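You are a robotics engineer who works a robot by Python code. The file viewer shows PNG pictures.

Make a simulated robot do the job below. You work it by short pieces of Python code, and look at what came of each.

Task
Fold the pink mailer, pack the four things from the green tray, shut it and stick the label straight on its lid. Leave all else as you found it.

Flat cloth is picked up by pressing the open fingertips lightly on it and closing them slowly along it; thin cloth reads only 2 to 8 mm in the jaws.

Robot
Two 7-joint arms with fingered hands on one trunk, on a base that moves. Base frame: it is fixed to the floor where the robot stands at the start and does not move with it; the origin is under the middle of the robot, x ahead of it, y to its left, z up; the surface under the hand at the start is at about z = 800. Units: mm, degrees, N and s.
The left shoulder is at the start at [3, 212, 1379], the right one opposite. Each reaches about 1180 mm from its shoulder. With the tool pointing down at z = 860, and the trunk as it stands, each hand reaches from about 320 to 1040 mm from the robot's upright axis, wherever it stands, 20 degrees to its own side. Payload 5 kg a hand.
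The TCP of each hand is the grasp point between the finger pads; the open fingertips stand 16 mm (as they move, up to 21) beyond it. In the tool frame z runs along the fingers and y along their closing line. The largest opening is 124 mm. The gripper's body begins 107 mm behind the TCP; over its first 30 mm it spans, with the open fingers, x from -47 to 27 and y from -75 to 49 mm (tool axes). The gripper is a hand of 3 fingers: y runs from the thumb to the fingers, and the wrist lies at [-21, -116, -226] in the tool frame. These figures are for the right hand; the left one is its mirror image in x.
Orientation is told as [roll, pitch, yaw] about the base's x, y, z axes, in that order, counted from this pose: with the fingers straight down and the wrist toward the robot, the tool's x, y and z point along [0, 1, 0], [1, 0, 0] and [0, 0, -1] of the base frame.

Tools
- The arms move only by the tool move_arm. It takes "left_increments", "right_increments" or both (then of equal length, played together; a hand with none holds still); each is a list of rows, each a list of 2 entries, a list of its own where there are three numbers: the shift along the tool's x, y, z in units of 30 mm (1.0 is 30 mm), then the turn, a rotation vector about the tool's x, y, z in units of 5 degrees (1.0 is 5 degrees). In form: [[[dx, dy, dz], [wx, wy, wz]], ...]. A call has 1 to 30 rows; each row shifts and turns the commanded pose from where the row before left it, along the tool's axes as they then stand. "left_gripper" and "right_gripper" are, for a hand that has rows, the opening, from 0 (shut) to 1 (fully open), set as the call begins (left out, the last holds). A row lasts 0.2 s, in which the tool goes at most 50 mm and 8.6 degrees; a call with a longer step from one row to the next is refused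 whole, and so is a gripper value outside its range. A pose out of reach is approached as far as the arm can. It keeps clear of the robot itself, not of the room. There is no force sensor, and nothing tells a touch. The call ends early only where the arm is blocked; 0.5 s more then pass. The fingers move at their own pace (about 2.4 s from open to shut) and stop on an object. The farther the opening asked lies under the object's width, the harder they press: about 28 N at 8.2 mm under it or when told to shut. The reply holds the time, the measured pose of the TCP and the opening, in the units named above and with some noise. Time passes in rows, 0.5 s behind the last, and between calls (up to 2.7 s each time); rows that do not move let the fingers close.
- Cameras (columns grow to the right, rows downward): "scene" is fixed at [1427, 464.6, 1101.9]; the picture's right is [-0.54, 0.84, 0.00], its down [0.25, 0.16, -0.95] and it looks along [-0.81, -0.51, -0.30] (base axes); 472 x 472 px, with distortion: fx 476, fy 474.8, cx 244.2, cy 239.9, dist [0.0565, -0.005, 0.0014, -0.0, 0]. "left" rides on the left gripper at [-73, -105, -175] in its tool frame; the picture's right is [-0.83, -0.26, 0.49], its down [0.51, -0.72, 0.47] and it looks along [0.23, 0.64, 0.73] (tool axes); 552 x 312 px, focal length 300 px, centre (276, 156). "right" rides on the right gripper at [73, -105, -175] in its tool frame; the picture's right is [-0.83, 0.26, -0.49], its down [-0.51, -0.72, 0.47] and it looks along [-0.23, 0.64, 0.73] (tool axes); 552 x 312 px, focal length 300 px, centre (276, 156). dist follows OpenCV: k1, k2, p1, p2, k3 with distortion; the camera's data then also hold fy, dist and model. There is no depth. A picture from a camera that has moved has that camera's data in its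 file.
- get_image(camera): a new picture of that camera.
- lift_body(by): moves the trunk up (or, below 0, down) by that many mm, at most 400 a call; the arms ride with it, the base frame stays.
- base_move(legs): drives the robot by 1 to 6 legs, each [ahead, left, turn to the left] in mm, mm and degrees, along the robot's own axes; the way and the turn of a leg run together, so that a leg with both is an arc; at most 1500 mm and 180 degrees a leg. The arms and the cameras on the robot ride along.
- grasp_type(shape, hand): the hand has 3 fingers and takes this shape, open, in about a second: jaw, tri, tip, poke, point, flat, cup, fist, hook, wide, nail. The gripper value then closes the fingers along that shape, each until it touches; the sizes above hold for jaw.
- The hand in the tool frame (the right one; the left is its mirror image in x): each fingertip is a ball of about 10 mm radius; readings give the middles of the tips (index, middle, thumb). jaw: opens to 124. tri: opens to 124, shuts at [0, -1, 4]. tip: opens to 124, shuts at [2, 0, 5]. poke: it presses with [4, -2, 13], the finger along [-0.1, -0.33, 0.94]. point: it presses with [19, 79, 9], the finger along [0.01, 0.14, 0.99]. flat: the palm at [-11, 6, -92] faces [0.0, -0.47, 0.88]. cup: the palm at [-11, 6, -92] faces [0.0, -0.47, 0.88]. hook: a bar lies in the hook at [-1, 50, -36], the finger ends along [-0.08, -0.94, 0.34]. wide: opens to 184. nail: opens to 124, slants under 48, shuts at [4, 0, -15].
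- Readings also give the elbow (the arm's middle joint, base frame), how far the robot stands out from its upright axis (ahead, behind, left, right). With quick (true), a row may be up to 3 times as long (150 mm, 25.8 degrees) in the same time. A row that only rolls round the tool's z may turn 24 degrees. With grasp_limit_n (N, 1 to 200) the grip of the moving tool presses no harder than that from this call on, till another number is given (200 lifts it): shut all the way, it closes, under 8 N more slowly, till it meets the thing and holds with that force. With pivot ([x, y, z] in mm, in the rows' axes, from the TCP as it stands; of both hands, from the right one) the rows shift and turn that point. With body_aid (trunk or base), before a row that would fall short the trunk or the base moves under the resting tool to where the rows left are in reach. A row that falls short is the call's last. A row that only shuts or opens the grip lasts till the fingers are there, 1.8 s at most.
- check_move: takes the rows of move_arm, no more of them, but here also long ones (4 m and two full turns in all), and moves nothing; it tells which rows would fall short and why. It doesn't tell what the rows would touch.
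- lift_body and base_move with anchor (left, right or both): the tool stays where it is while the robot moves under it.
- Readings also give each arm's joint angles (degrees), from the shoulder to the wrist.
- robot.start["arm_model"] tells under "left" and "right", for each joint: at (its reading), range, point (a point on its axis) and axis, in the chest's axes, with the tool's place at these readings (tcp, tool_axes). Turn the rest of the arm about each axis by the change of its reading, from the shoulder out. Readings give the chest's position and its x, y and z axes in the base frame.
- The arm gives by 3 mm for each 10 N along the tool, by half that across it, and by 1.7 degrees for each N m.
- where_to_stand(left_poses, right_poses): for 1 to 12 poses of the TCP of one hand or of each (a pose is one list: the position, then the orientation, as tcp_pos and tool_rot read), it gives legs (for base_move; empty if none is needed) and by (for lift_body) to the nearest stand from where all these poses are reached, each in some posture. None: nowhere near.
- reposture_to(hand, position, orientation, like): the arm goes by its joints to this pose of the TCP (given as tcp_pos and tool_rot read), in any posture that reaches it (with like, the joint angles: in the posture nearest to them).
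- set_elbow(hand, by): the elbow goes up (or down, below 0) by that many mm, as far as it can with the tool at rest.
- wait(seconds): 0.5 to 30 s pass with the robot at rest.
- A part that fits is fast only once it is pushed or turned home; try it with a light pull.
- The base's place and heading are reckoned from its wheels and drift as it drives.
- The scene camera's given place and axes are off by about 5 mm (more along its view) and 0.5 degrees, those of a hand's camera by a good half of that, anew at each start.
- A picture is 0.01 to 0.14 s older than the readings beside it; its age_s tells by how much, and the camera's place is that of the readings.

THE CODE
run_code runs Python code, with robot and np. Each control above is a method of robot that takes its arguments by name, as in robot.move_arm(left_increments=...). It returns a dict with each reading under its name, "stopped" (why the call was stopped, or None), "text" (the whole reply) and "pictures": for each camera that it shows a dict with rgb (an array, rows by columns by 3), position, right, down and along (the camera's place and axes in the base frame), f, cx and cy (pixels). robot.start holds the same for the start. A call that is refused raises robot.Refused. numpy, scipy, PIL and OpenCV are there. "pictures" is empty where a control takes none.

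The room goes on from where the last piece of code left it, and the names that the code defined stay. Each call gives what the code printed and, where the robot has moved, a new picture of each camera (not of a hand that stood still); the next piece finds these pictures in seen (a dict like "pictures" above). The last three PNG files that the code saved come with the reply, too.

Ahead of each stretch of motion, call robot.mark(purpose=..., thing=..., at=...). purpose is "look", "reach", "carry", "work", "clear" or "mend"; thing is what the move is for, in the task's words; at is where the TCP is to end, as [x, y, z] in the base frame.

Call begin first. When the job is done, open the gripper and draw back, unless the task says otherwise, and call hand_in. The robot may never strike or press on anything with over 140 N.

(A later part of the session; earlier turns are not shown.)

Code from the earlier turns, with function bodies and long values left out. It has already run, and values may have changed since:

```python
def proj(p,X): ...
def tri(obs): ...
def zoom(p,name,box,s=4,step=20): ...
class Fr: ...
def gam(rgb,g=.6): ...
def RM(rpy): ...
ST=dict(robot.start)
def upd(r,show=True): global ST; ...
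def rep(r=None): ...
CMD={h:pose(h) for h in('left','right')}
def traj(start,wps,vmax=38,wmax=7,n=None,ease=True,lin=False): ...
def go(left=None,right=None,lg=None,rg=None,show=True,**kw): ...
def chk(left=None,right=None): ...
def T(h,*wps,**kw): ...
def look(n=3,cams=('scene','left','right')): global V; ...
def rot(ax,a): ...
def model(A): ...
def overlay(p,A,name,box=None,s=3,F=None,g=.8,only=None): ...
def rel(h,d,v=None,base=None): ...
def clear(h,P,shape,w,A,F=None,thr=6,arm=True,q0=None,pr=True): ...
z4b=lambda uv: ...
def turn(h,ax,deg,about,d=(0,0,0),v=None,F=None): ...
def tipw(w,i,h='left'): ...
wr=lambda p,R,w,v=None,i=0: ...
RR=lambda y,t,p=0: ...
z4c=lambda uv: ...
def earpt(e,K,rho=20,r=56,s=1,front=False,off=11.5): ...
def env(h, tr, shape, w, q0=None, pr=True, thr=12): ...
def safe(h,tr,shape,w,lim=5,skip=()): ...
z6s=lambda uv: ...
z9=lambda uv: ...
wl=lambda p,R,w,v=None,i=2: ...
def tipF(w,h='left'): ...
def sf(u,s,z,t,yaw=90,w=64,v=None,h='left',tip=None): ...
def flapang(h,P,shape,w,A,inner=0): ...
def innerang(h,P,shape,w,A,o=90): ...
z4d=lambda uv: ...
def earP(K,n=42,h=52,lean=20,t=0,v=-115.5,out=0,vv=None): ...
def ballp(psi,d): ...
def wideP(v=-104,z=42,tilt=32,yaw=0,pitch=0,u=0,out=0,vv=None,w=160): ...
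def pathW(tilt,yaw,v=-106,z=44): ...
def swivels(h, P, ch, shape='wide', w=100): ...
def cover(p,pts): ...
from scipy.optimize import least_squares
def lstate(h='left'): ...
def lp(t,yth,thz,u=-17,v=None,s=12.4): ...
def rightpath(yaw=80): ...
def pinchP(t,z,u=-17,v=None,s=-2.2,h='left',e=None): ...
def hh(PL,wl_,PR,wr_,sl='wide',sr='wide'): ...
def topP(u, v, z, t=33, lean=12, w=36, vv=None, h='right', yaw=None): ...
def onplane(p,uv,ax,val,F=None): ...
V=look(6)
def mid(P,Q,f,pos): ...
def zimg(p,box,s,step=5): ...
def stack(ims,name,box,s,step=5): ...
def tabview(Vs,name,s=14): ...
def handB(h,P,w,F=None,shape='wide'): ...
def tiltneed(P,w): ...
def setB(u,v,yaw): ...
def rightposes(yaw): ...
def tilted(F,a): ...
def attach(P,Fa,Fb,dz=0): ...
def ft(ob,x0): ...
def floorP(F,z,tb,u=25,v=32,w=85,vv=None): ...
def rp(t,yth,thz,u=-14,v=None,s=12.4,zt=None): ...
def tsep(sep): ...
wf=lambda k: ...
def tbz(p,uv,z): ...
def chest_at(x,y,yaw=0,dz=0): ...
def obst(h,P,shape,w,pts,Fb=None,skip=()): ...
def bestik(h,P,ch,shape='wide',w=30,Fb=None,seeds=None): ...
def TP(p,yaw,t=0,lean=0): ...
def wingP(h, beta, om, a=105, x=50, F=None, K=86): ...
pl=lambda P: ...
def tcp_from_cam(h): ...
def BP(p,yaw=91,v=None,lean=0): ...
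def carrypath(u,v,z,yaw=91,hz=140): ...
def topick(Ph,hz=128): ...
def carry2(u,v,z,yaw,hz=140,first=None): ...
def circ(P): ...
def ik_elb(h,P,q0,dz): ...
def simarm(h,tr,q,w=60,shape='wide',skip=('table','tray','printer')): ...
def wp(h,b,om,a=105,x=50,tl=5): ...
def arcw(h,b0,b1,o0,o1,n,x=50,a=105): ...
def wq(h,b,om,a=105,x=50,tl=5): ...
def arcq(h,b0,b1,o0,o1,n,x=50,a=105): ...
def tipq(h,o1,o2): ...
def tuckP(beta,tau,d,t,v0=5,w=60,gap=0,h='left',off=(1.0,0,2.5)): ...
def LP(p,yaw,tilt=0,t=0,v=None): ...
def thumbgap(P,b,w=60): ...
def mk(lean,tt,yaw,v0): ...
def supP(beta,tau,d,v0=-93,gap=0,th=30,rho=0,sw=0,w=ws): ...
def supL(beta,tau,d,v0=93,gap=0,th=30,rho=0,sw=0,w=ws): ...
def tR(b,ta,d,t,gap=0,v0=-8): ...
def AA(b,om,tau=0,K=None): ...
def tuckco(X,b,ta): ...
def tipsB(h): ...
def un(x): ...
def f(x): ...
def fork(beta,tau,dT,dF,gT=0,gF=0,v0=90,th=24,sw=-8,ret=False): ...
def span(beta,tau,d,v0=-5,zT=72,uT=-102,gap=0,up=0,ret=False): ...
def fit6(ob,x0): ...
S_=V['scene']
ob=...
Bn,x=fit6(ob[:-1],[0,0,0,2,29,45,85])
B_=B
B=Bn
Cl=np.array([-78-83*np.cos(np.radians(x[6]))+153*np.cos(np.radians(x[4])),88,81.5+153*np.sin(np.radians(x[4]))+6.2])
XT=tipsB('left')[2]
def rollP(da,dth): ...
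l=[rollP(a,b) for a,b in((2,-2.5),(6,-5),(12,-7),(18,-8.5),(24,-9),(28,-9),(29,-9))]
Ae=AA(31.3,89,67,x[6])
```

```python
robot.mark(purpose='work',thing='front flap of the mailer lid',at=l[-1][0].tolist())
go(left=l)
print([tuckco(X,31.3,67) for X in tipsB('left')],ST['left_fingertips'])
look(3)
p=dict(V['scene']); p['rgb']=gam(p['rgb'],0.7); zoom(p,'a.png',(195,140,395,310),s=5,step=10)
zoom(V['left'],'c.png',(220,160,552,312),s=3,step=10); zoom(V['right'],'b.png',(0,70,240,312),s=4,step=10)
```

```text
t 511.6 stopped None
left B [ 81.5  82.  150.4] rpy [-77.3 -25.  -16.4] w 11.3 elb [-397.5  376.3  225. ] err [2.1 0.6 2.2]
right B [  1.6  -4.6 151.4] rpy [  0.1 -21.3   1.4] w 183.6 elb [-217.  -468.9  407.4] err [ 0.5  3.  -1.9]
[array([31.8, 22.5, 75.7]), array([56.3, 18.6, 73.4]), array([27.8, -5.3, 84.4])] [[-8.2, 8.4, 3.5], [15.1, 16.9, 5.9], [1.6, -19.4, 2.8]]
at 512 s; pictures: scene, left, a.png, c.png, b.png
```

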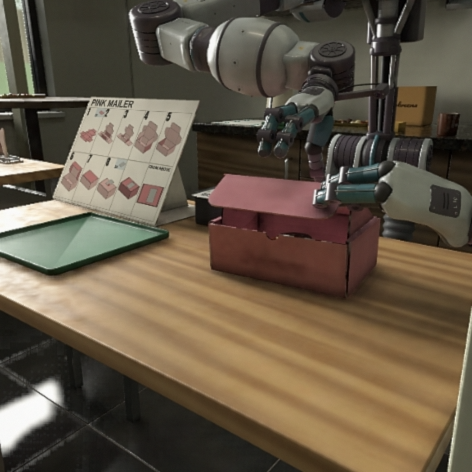

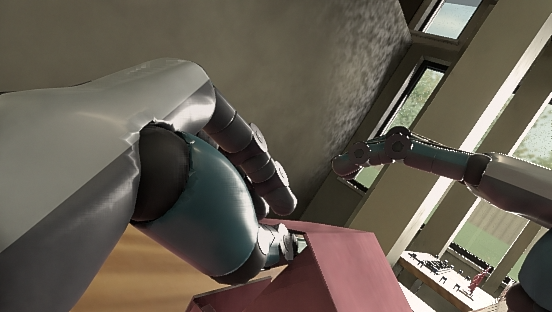

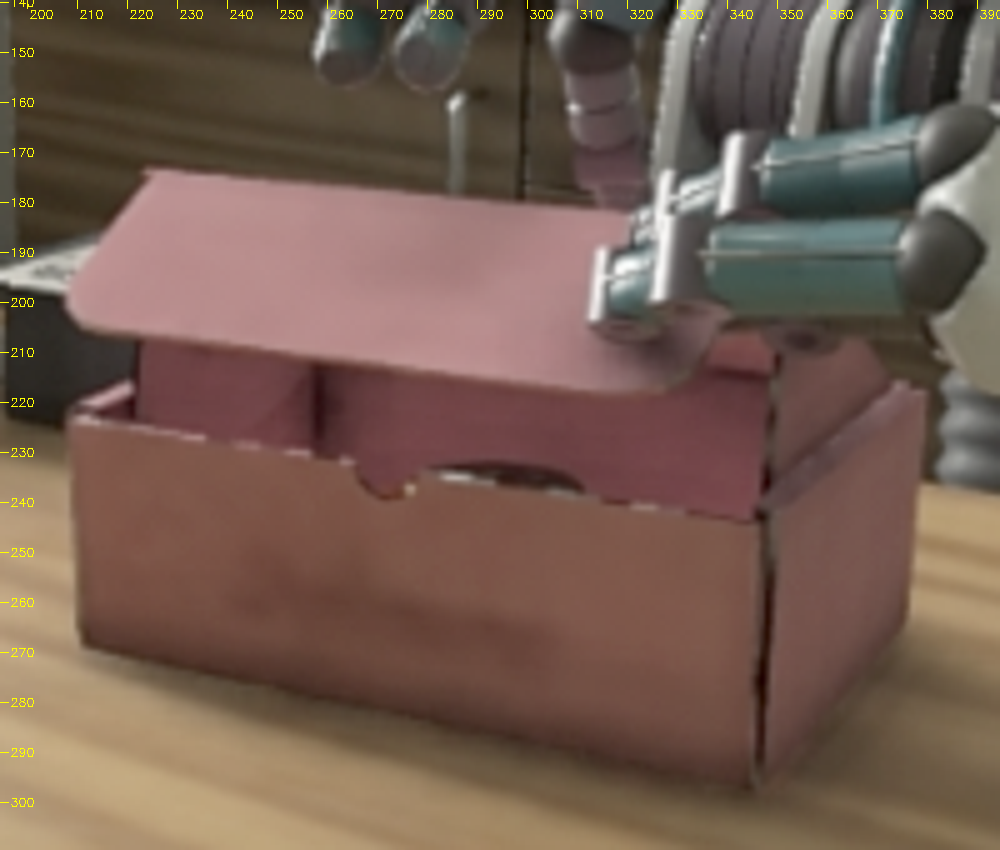

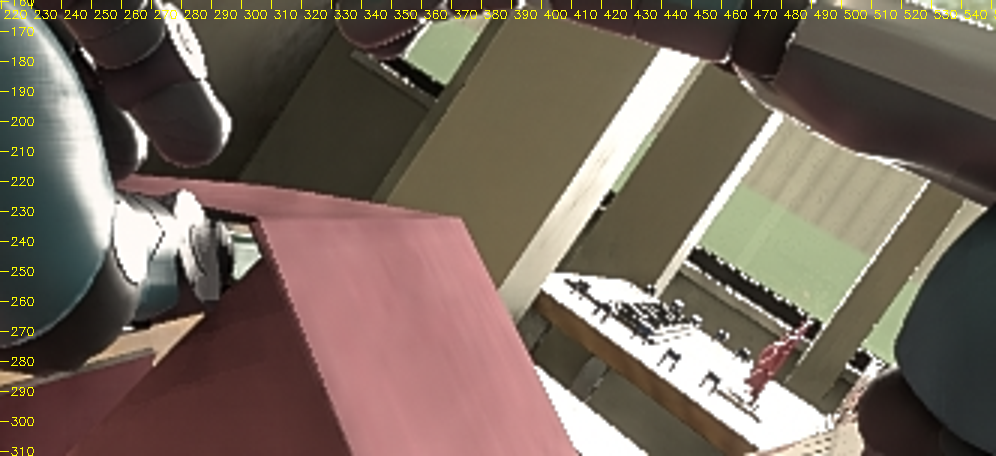

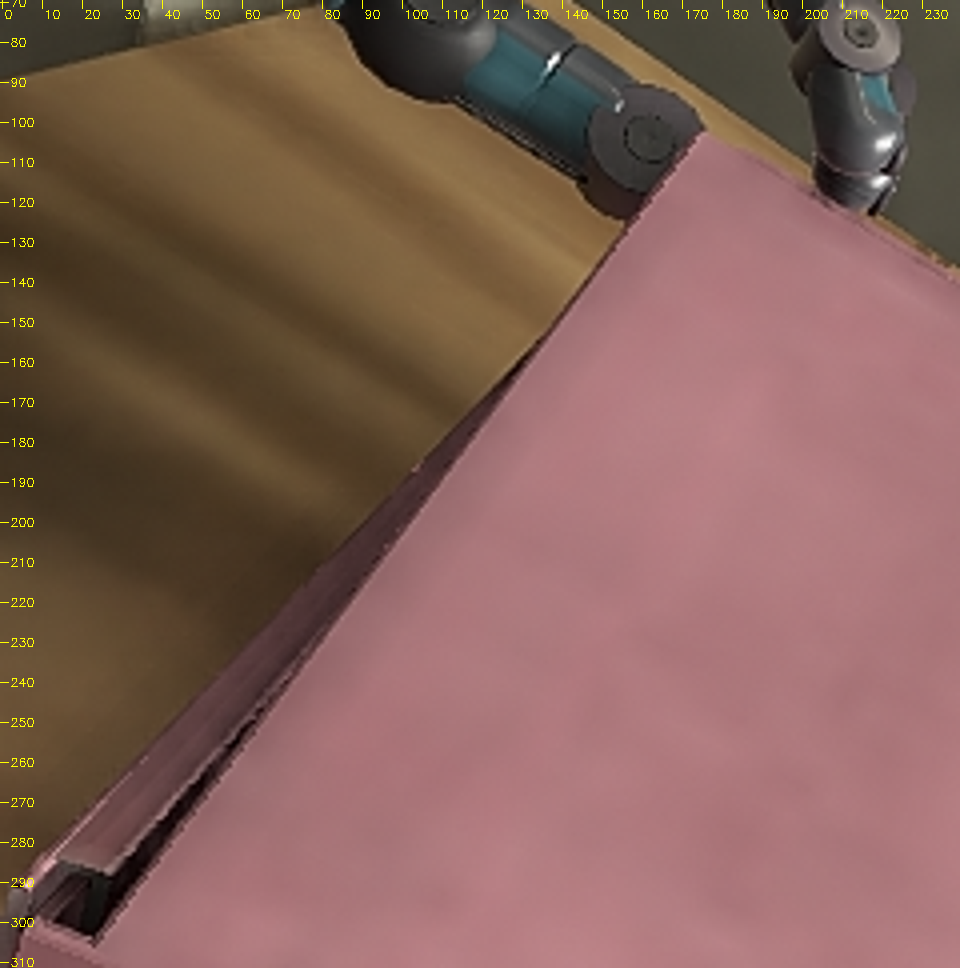

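```python
S_=V['scene']
ob=[(S_,'base',(78,-118,-1),(210.5,268.3)),(S_,'base',(78,119,-1),(346.5,297.5)),(S_,'base',(-78,119,-1),(375.5,263.5)),(S_,'F',(159.5,-114.5),(208.5,222.5)),(S_,'F',(159.5,114.5),(345.3,243.7)),
(S_,'lid',(-314,-107,-1.4),(223.5,173.7)),(V['left'],'lid',(-314,107,-1.4),(306.5,233.5)),(V['left'],'lid',(-314,-107,-1.4),(373.5,232.5)),(S_,'tuck',(-381,-97),(209,203.5)),(S_,'tuck',(-386.5,80),(318,218)),(V['right'],'lid',(-314,107,-1.4),(175.5,102)),(V['right'],'lid',(-161,107,-1.4),(22.5,305))]
Bn,x=fit6(ob,[0,0,0,1,29,60,88])
B_=B; B=Bn; Hh=np.array([-78-83*np.cos(np.radians(x[6])),81.5]); print([tuckco(X,x[4],x[5]) for X in tipsB('left')],tipsB('right')); B=B_
An=AA(x[4],89,x[5],x[6])
overlay(V['right'],An,'a.png',s=2,F=Bn); overlay(V['left'],An,'b.png',s=2,F=Bn); overlay(V['scene'],An,'c.png',box=(195,140,395,310),s=5,F=Bn)
```

```text
dx dy dyaw roll beta tau K [ 0.2 -6.2  1.3  0.3 29.2 60.9 89.9] res [-0.2 -0.4 -1.5 -0.9 -1.2  0.4  0.8 -0.1 -1.  -0.1 -2.2 -0.3 -2.2 -6.1 -1.  -3.6 -1.9 -0.5 -4.9  2.3 -0.3 -1.4 -4.   4.8  1.5]
[array([23.9, 20. , 79.9]), array([48. , 14.4, 77.2]), array([18.1, -7.4, 89.1])] [array([ 89. ,  10. , 205.7]), array([ 90.1, -14.6, 205.5]), array([-101.3,    1.3,  132.3])]
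at 512 s; pictures: a.png, b.png, c.png
```

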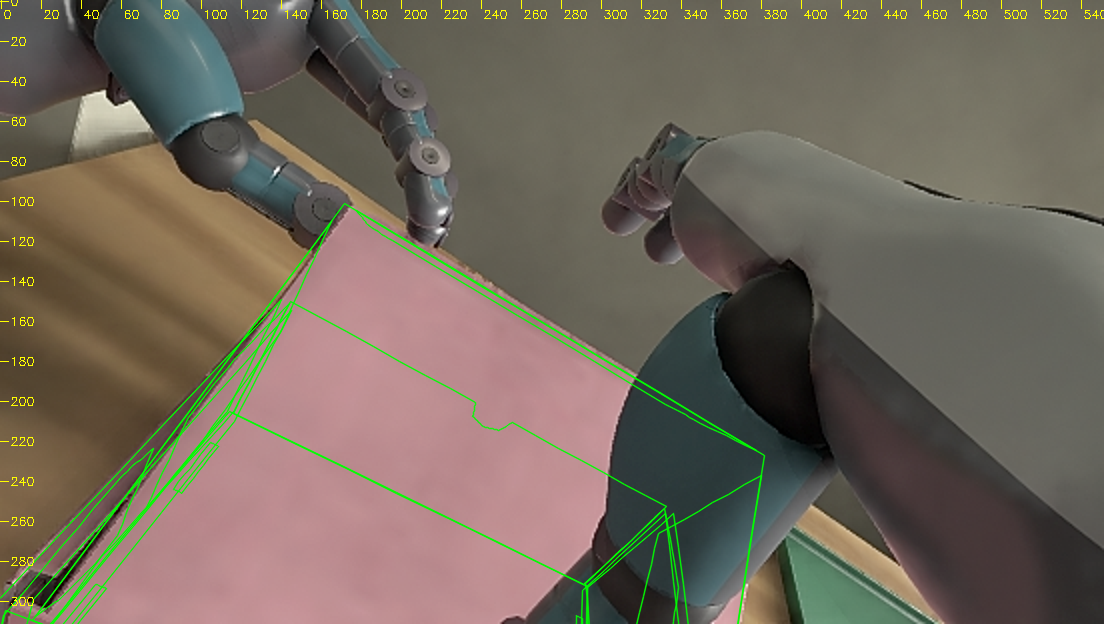

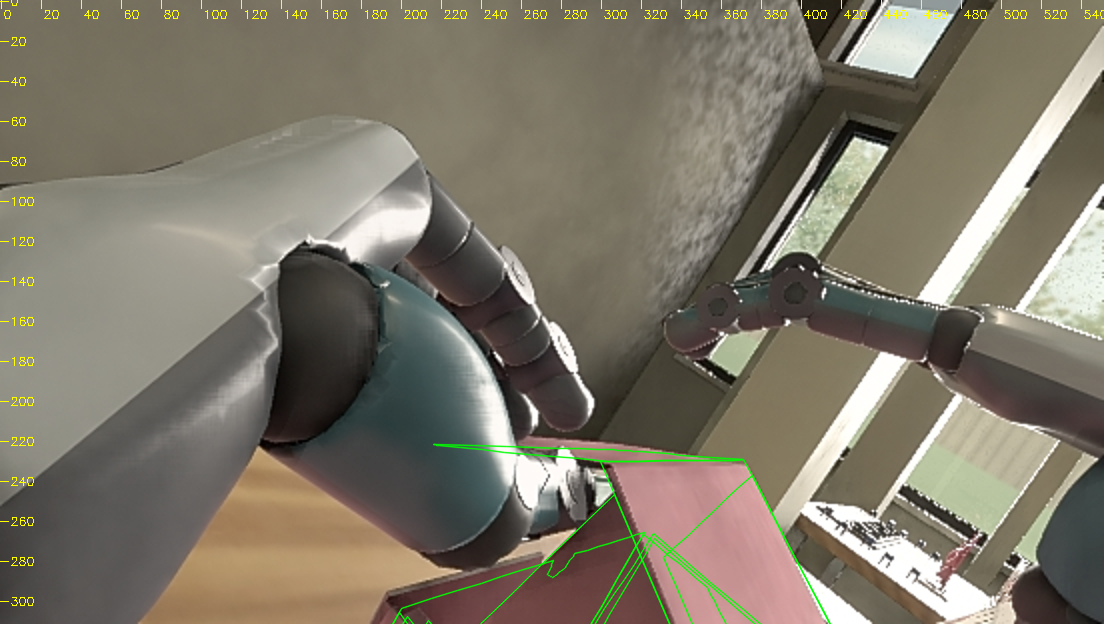

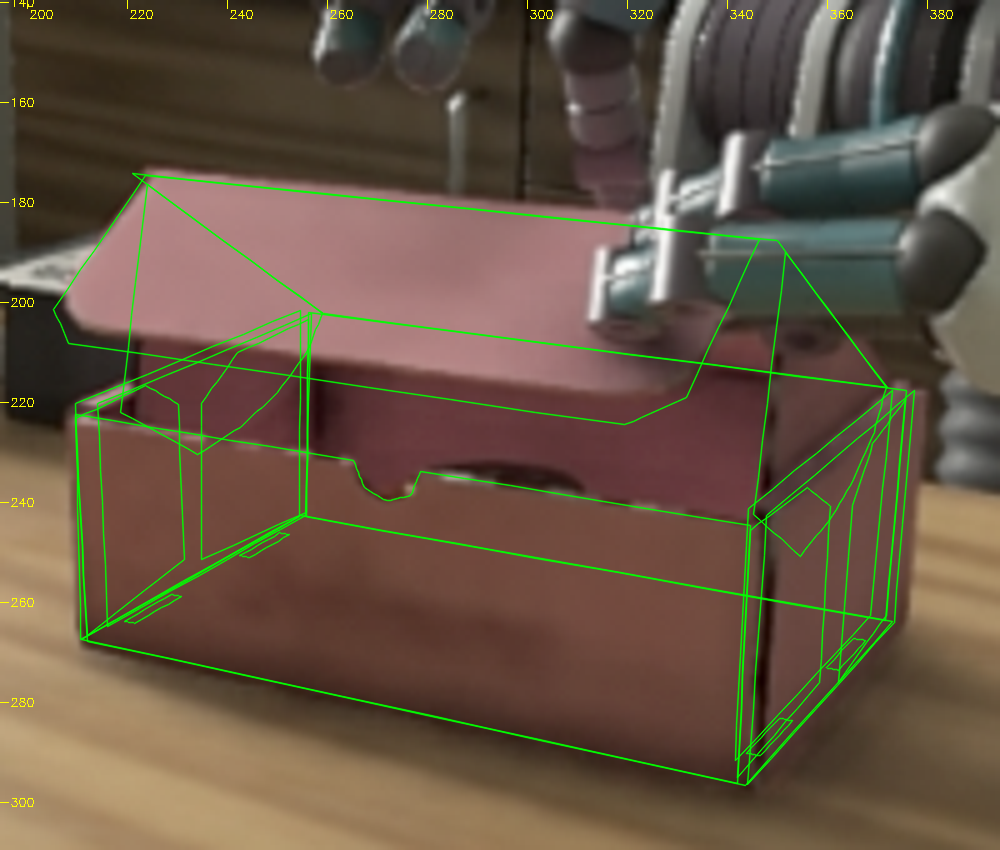

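```python
B=Bn
def t3(*o):
    r=tri(list(o)); X=r[0] if isinstance(r,tuple) else r; return B.l(X),(r[1] if isinstance(r,tuple) else '')
print(t3((V['right'],(175.5,102)),(V['left'],(306.5,233.5))))
print(t3((V['scene'],(223.5,173.7)),(V['left'],(373.5,232.5))))
for uv in((22.5,305),(4,303),(12,286),(27,287)): print(uv,onplane(V['right'],uv,2,83,B))
print(t3((V['scene'],(370.5,217.5)),(V['right'],(22.5,305))))
print('tuck tip',onplane(V['scene'],(265,212),1,0,B),onplane(V['scene'],(318,218),1,78,B),onplane(V['scene'],(275,178),1,0,B))
p=dict(V['scene']); p['rgb']=gam(p['rgb'],0.6); zoom(p,'a.png',(330,185,400,250),s=13,step=5)
p=dict(V['right']); p['rgb']=gam(p['rgb'],0.7); zoom(p,'b.png',(0,262,70,312),s=13,step=5)
p=dict(V['left']); p['rgb']=gam(p['rgb'],0.6); zoom(p,'c.png',(240,195,330,290),s=10,step=5)
```

```text
(array([ 52.5, 105.2, 159. ]), [1.6555557030514148, 2.1634463696229553])
(array([  51.2, -105.9,  157.1]), [0.5265771045369552, 0.7337274747093827])
(22.5, 305) [-75.2 107.   83. ]
(4, 303) [-77.3 114.4  83. ]
(12, 286) [-68.9 117.3  83. ]
(27, 287) [-66.7 111.3  83. ]
(array([-75.1, 106.8,  82.9]), [0.1762233200235217, 0.5144925689442036])
tuck tip [106.4   0.  119.4] [ 95.4  78.  118.4] [ 75.7  -0.  164.7]
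at 512 s; pictures: a.png, b.png, c.png
```

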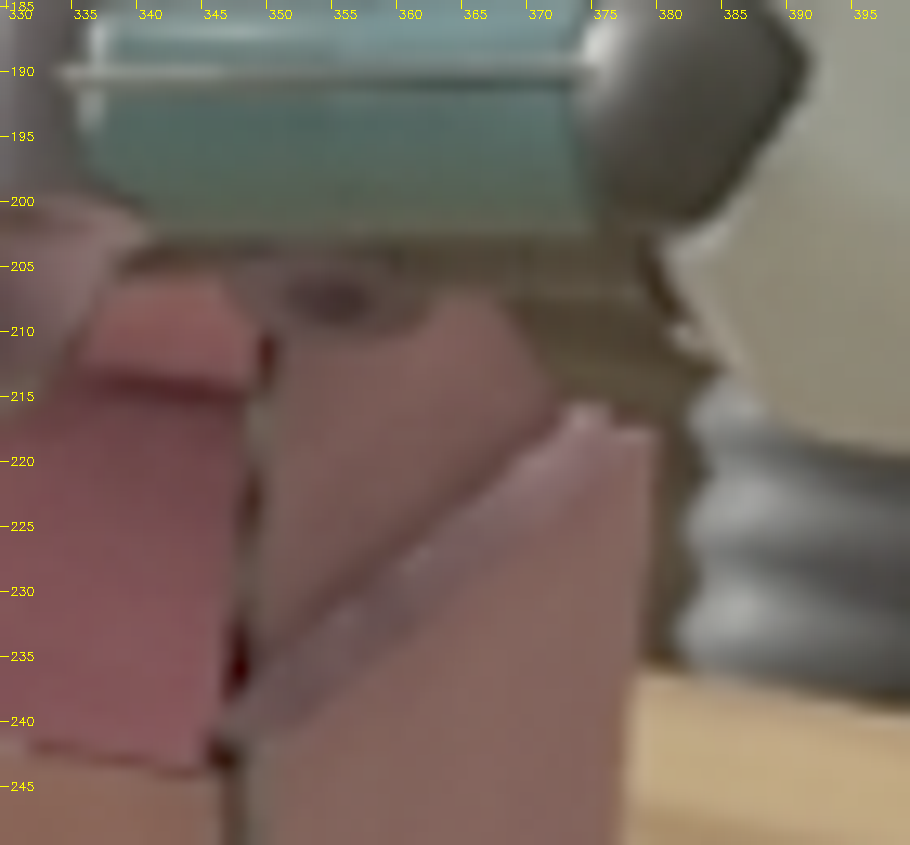

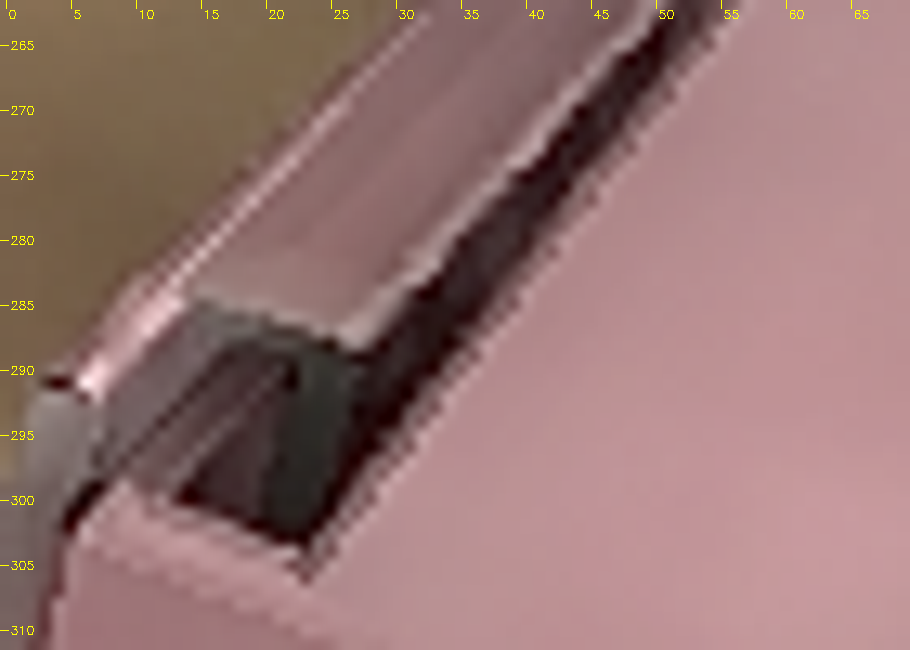

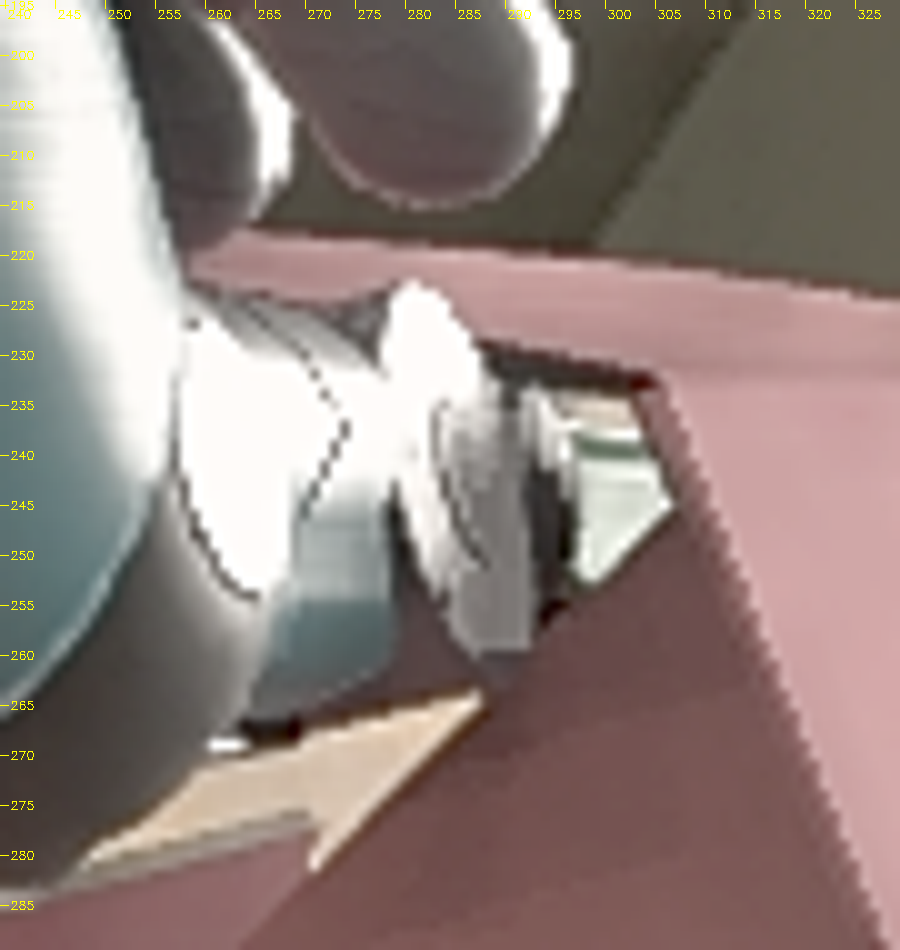

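```python
OR=np.array([0.5,2.0,-1.5])
def span2(XF,XT,v0=-3):
    XF=np.array(XF,float); XT=np.array(XT,float); Rr=lambda t:RM([0,-t,0])
    s=least_squares(lambda x:(Rr(x[0])@(tipF(x[1],'right')-tipw(x[1],2,'right')))[[0,2]]-(XF-XT),[20,170]); t,w=s.x
    R=B.R@Rr(t); return (B.w(np.array([XT[0],v0,XT[1]])-OR)-R@tipw(w,2,'right'),R),t,w
Co=np.array([52,158.5])
def fball(Co,e,d,g=0): e=np.radians(e); return Co+d*np.array([np.cos(e),np.sin(e)])+(9.5+g)*np.array([-np.sin(e),np.cos(e)])
XF=fball(Co,-31,48,4); print(XF)
Pd,t,w=span2(XF,(XF[0]-np.sqrt(205.3**2-(XF[1]-77)**2),77)); print(t,w,B.l(Pd[0]))
r5=T('right',rel('right',(0,0,14),base=Pd,v=22),Pd+(8,))
q0=np.array(ST['right_joint angles']); q1=ik_elb('right',CMD['right'],q0,55); print(q1)
simarm('right',r5,q0,w=184); simarm('right',r5,q1,w=184)
print(hh(CMD['left'],12,Pd,184))
robot.mark(purpose='reach',thing='front flap and back wall of the mailer',at=Pd[0].tolist())
upd(robot.set_elbow(hand='right',by=50))
go(right=r5)
print(tipsB('right'))
look(3)
p=dict(V['scene']); p['rgb']=gam(p['rgb'],0.7); zoom(p,'a.png',(195,120,395,310),s=5,step=10)
zoom(V['left'],'c.png',(220,100,552,312),s=3,step=10)
```

```text
[100.1 145.3]
20.004709591034352 184.2902579237569 [10.9 -5.  93.3]
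[  83.2   23.3 -108.8  112.8   10.2  -82.9  105.3]
right worst 4 ((27, 'card', 'forearm'), 0, 383, [72, 24, -102, 107, 3, -79, 99]) max e 0 q6 -83 end (383, [72, 24, -102, 107, 3, -79, 99])
right worst 4 ((66, 'card', 'forearm'), 0, 432, [80, 22, -111, 107, 7, -79, 107]) max e 0 q6 -82 end (432, [80, 22, -111, 107, 7, -79, 107])
(53, np.str_('i3'), np.str_('i2'))
t 512.6 stopped None
left B [ 83.1  86.6 150.2] rpy [-77.4 -25.  -17.9] w 11.2 elb [-387.6  390.2  223.4] err [1.7 0.9 2. ]
right B [  1.6   1.4 150.6] rpy [  0.1 -21.4  -0.1] w 183.6 elb [-204.1 -442.1  462.6] err [ 0.6  2.8 -2.7]
t 514.1 stopped None
left B [ 83.3  86.7 150.9] rpy [-77.3 -25.  -17.9] w 11.3 elb [-387.6  390.2  223.4] err [2.  1.  2.7]
right B [11.  -5.1 94.5] rpy [  0.  -20.   -0.2] w 183.9 elb [-212.7 -434.1  436.3] err [ 0.1 -0.1  1.2]
[array([ 99.6,   3.1, 146.8]), array([100.6, -21.5, 146.6]), array([-93.9,  -4.9,  78.2])]
at 514 s; pictures: scene, right, a.png, c.png
```

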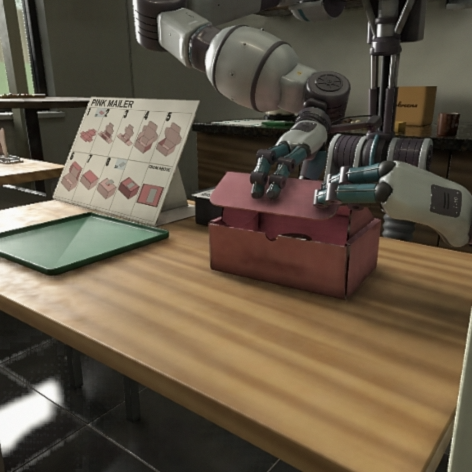

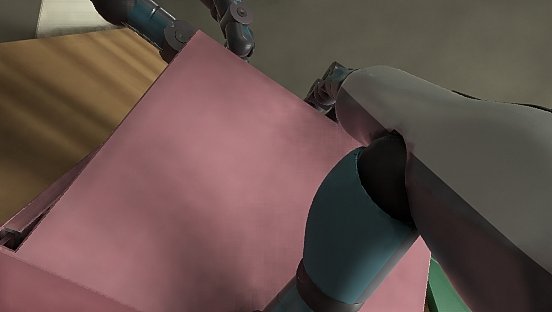

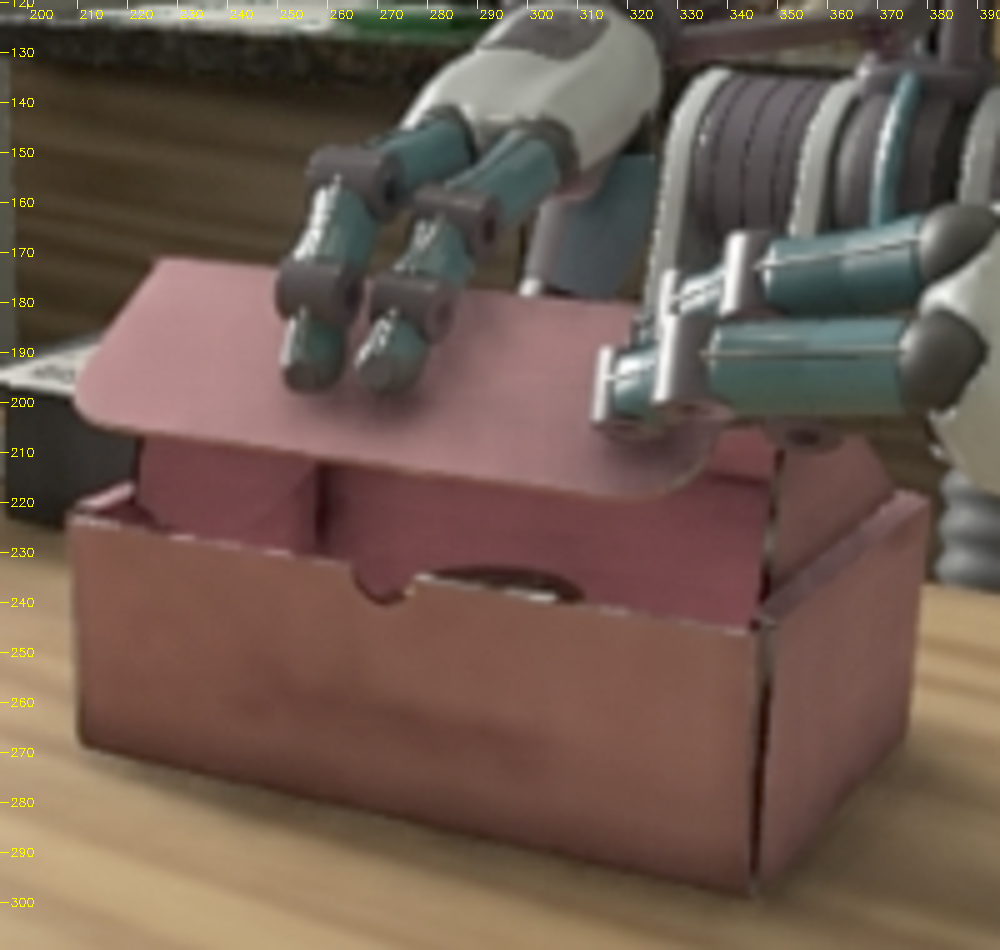

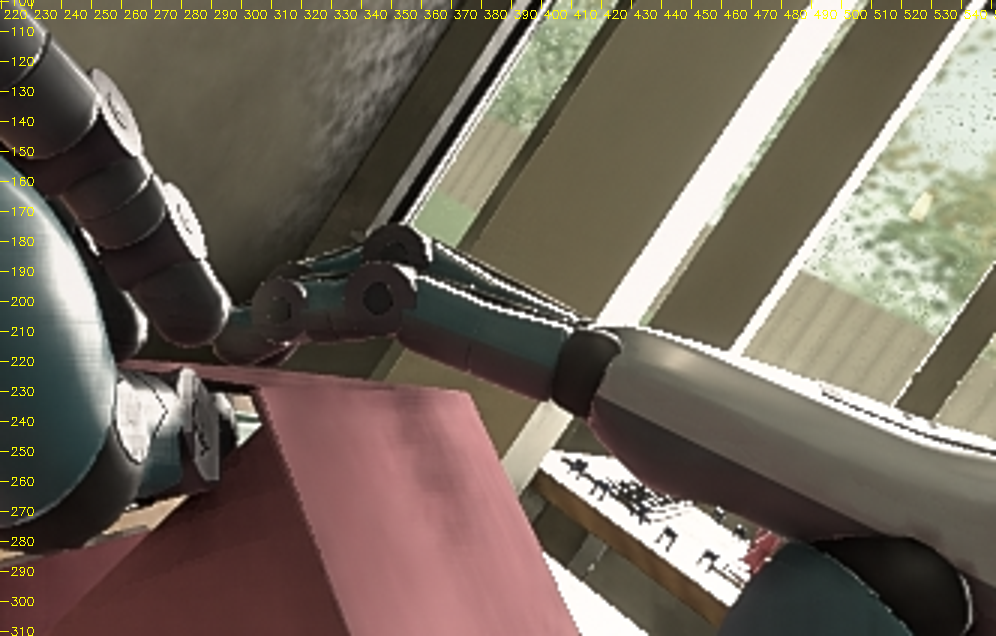

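```python
Co=np.array([50,161.]); XF=fball(Co,-33,47,-0.5)
P1,t,w=span2(XF,(-90,75.5)); print(XF,t,w,B.l(P1[0])-B.l(CMD['right'][0]))
e=np.radians(-33); tt=np.array([np.cos(e),0,np.sin(e)]); nn=np.array([-np.sin(e),0,np.cos(e)])
robot.mark(purpose='work',thing='front flap of the mailer lid',at=P1[0].tolist())
go(right=traj(CMD['right'],[P1],n=2,ease=False)+[P1]*2,rg=172/184,show=False)
print(ST['right_grip_width'],tipsB('right'),ST['right_fingertips'],ST['left_fingertips'])
look(2,('scene','left'))
p=dict(V['scene']); p['rgb']=gam(p['rgb'],0.7); zoom(p,'a.png',(195,120,395,310),s=5,step=10)
zoom(V['left'],'c.png',(220,100,552,312),s=3,step=10); rep()
```

```text
[ 94.3 143. ] 20.683498657636832 175.26282154817778 [-2.1  0.   1.3]
179.3 [array([ 95.2,   3.8, 143.5]), array([ 97.2, -21.9, 142.5]), array([-91.7,  -6. ,  75.4])] [[9.6, 97.4, -16.6], [-16.1, 98.9, -14.9], [-0.7, -101.5, -17.9]] [[-8.2, 8.4, 3.5], [15.5, 14.2, 4.7], [-0.4, -18.7, 2.9]]
t 515.2 stopped None
left B [ 83.3  86.4 150.4] rpy [-77.3 -24.8 -17.8] w 11.3 elb [-388.6  386.2  223.5] err [1.9 0.7 2.2]
right B [ 9.7 -5.6 94. ] rpy [ -0.1 -20.4  -0.2] w 179.3 elb [-212.6 -433.8  432.9] err [ 0.9 -0.6 -0.6]
at 515 s; pictures: scene, right, a.png, c.png
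```

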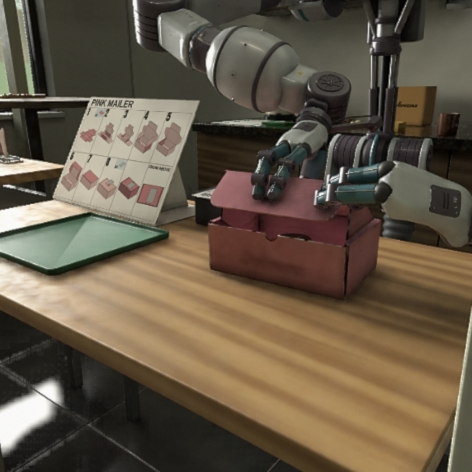

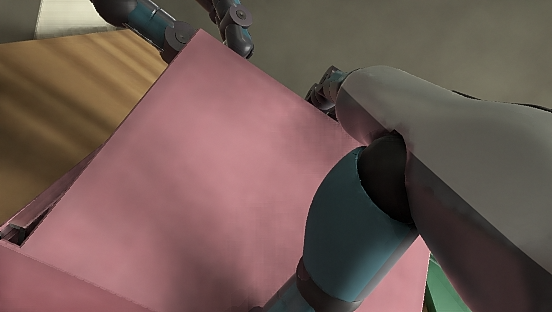

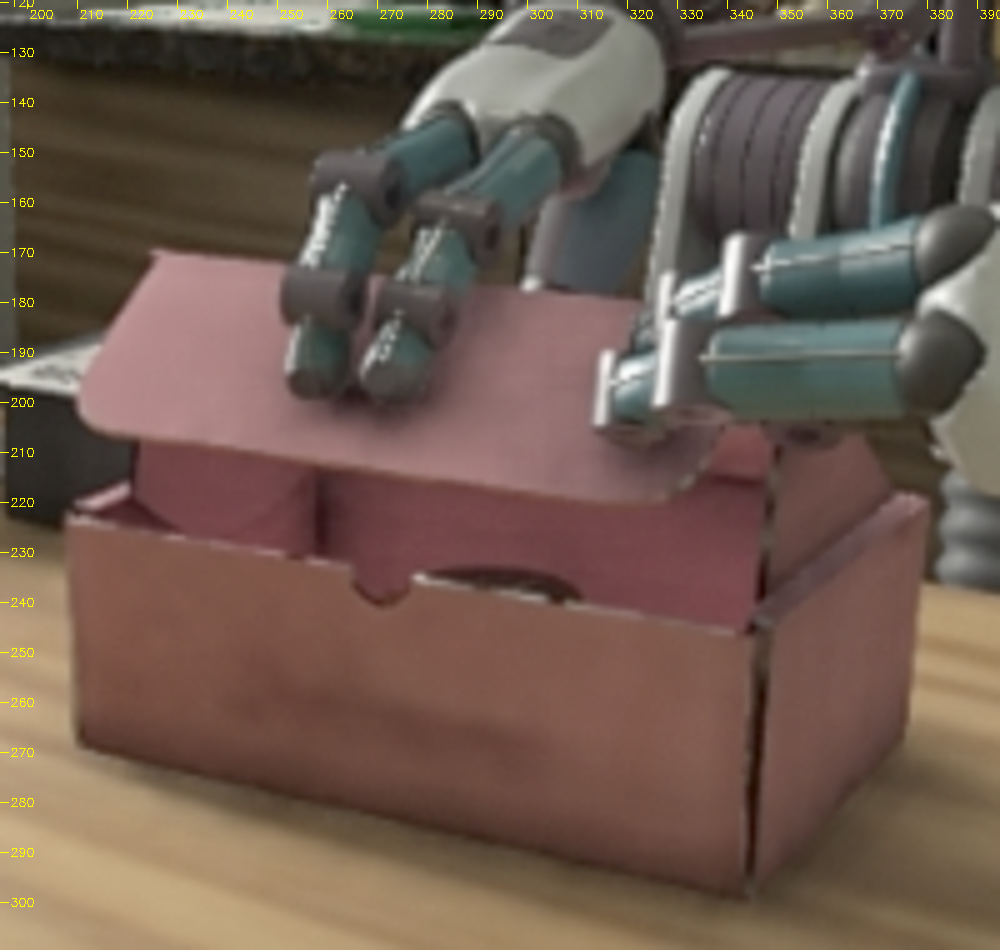

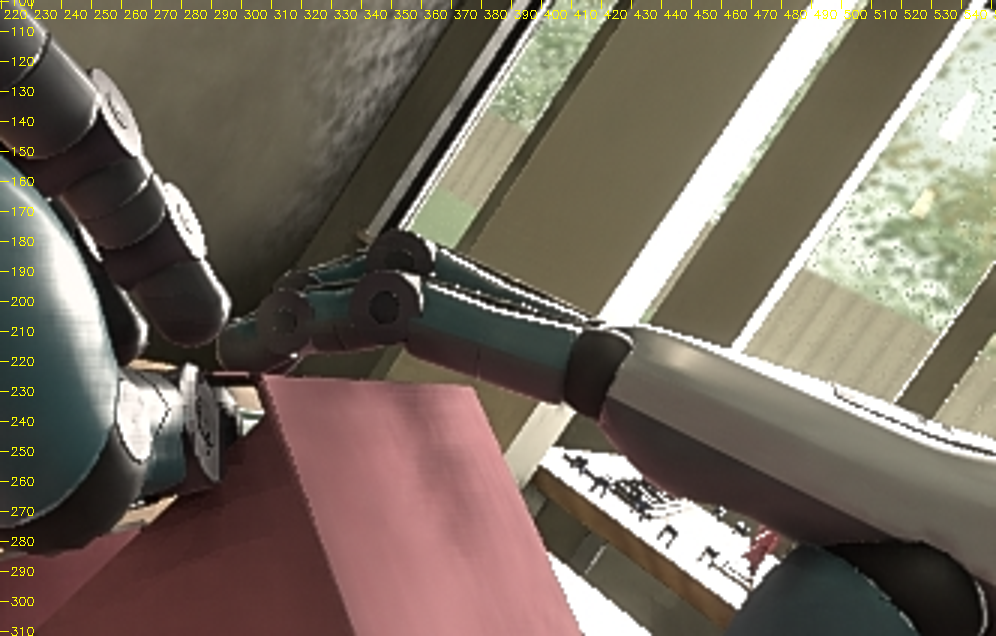

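```python
e=np.radians(-36); tt=np.array([np.cos(e),0,np.sin(e)]); nn=np.array([-np.sin(e),0,np.cos(e)])
Pl=rel('left',8*tt-2.0*nn+np.array([0,9,0]))
robot.mark(purpose='clear',thing='front flap of the mailer lid',at=Pl[0].tolist())
go(left=[CMD['left']]+traj(CMD['left'],[Pl],n=2,ease=False),lg=20/184,show=False)
print(ST['right_grip_width'],tipsB('right'),ST['right_fingertips'],ST['left_fingertips'])
look(2,('scene','left'))
p=dict(V['scene']); p['rgb']=gam(p['rgb'],0.7); zoom(p,'a.png',(195,120,395,310),s=5,step=10)
zoom(V['left'],'c.png',(220,100,552,312),s=3,step=10); rep()
```

```text
179.3 [array([ 94.7,   4.3, 143.6]), array([ 96.5, -20.6, 143. ]), array([-92.2,  -6.1,  75.5])] [[9.6, 97.4, -16.6], [-15.3, 98.8, -15.4], [-0.7, -101.5, -17.9]] [[-7.5, 14.0, 3.0], [15.4, 18.6, 5.0], [-1.4, -25.2, 3.0]]
t 517.1 stopped None
left B [ 90.3  96.5 143.2] rpy [-77.2 -24.5 -17.8] w 22.6 elb [-381.7  386.9  225.4] err [3.6 1.8 1.3]
right B [ 9.2 -5.4 94.1] rpy [ -0.1 -20.4   0. ] w 179.3 elb [-212.6 -433.8  432.9] err [ 0.4 -0.4 -0.5]
at 517 s; pictures: scene, left, a.png, c.png
```

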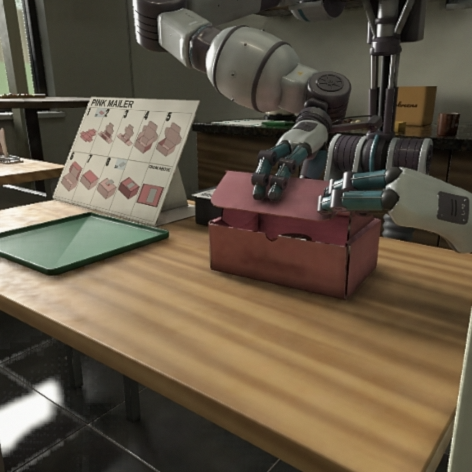

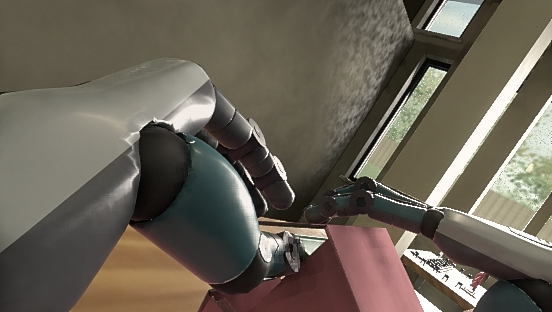

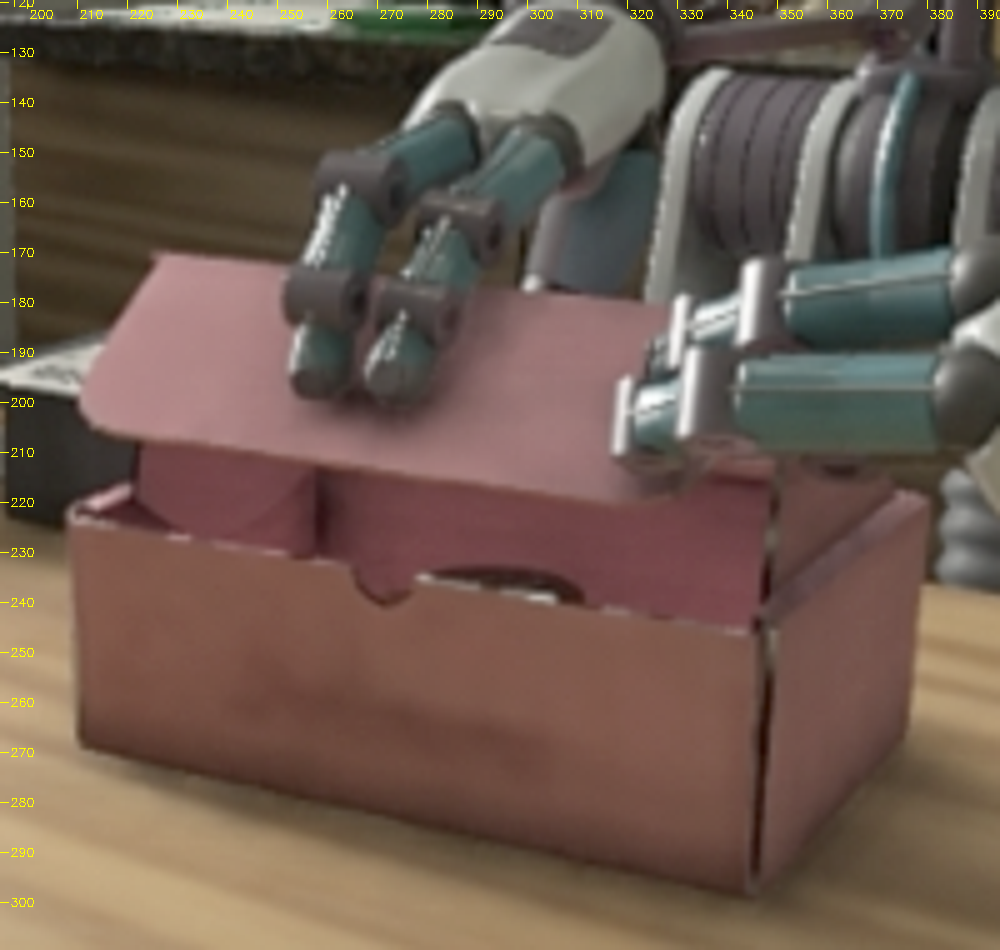

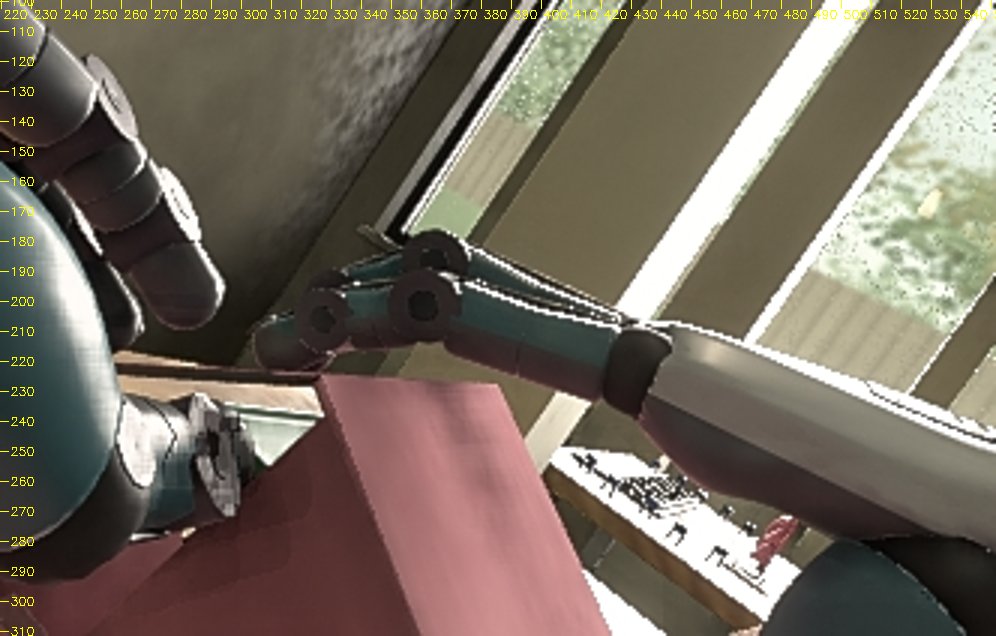

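```python
XF=fball(np.array([50,161.]),-52,45); P2,t,w=span2(XF,(-91.5,75.5)); print(XF,t,w,B.l(P2[0])-B.l(CMD['right'][0]))
l=T('left',rel('left',(3,22,0),14),rel('left',(0,50,14),20))
print(len(l)); safe('left',l,'wide',20,lim=15)
robot.mark(purpose='work',thing='front flap of the mailer lid',at=P2[0].tolist())
go(left=l,right=[CMD['right']]*2+traj(CMD['right'],[P2],n=5,ease=False)+[P2],rg=157/184,show=False)
print(ST['right_grip_width'],tipsB('right'),ST['right_fingertips'])
look(2,('scene','left'))
p=dict(V['scene']); p['rgb']=gam(p['rgb'],0.7); zoom(p,'a.png',(195,120,395,310),s=5,step=10)
zoom(V['left'],'c.png',(220,100,552,312),s=3,step=10); rep()
```

```text
[ 85.2 131.4] 18.17081070341766 164.30829748556752 [-7.3  0.  -2.1]
5
left {} q [35, 35, -26, 61, 142, -66, -40]
176.1 [array([ 92.2,   3.9, 135.8]), array([ 93.5, -19.6, 134.4]), array([-95.4,  -3.7,  76.1])] [[8.0, 97.1, -14.0], [-15.5, 97.9, -12.4], [0.5, -99.8, -16.9]]
t 519.2 stopped None
left B [ 88.5 146.  157. ] rpy [-77.1 -24.5 -17.8] w 21.8 elb [-386.2  403.4  236.1] err [1.8 1.3 1.1]
right B [ 4.6 -4.  91.7] rpy [  0.3 -18.5   0. ] w 176.1 elb [-211.3 -435.4  433.6] err [ 3.1  1.  -0.8]
at 519 s; pictures: scene, right, left, a.png, c.png
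```

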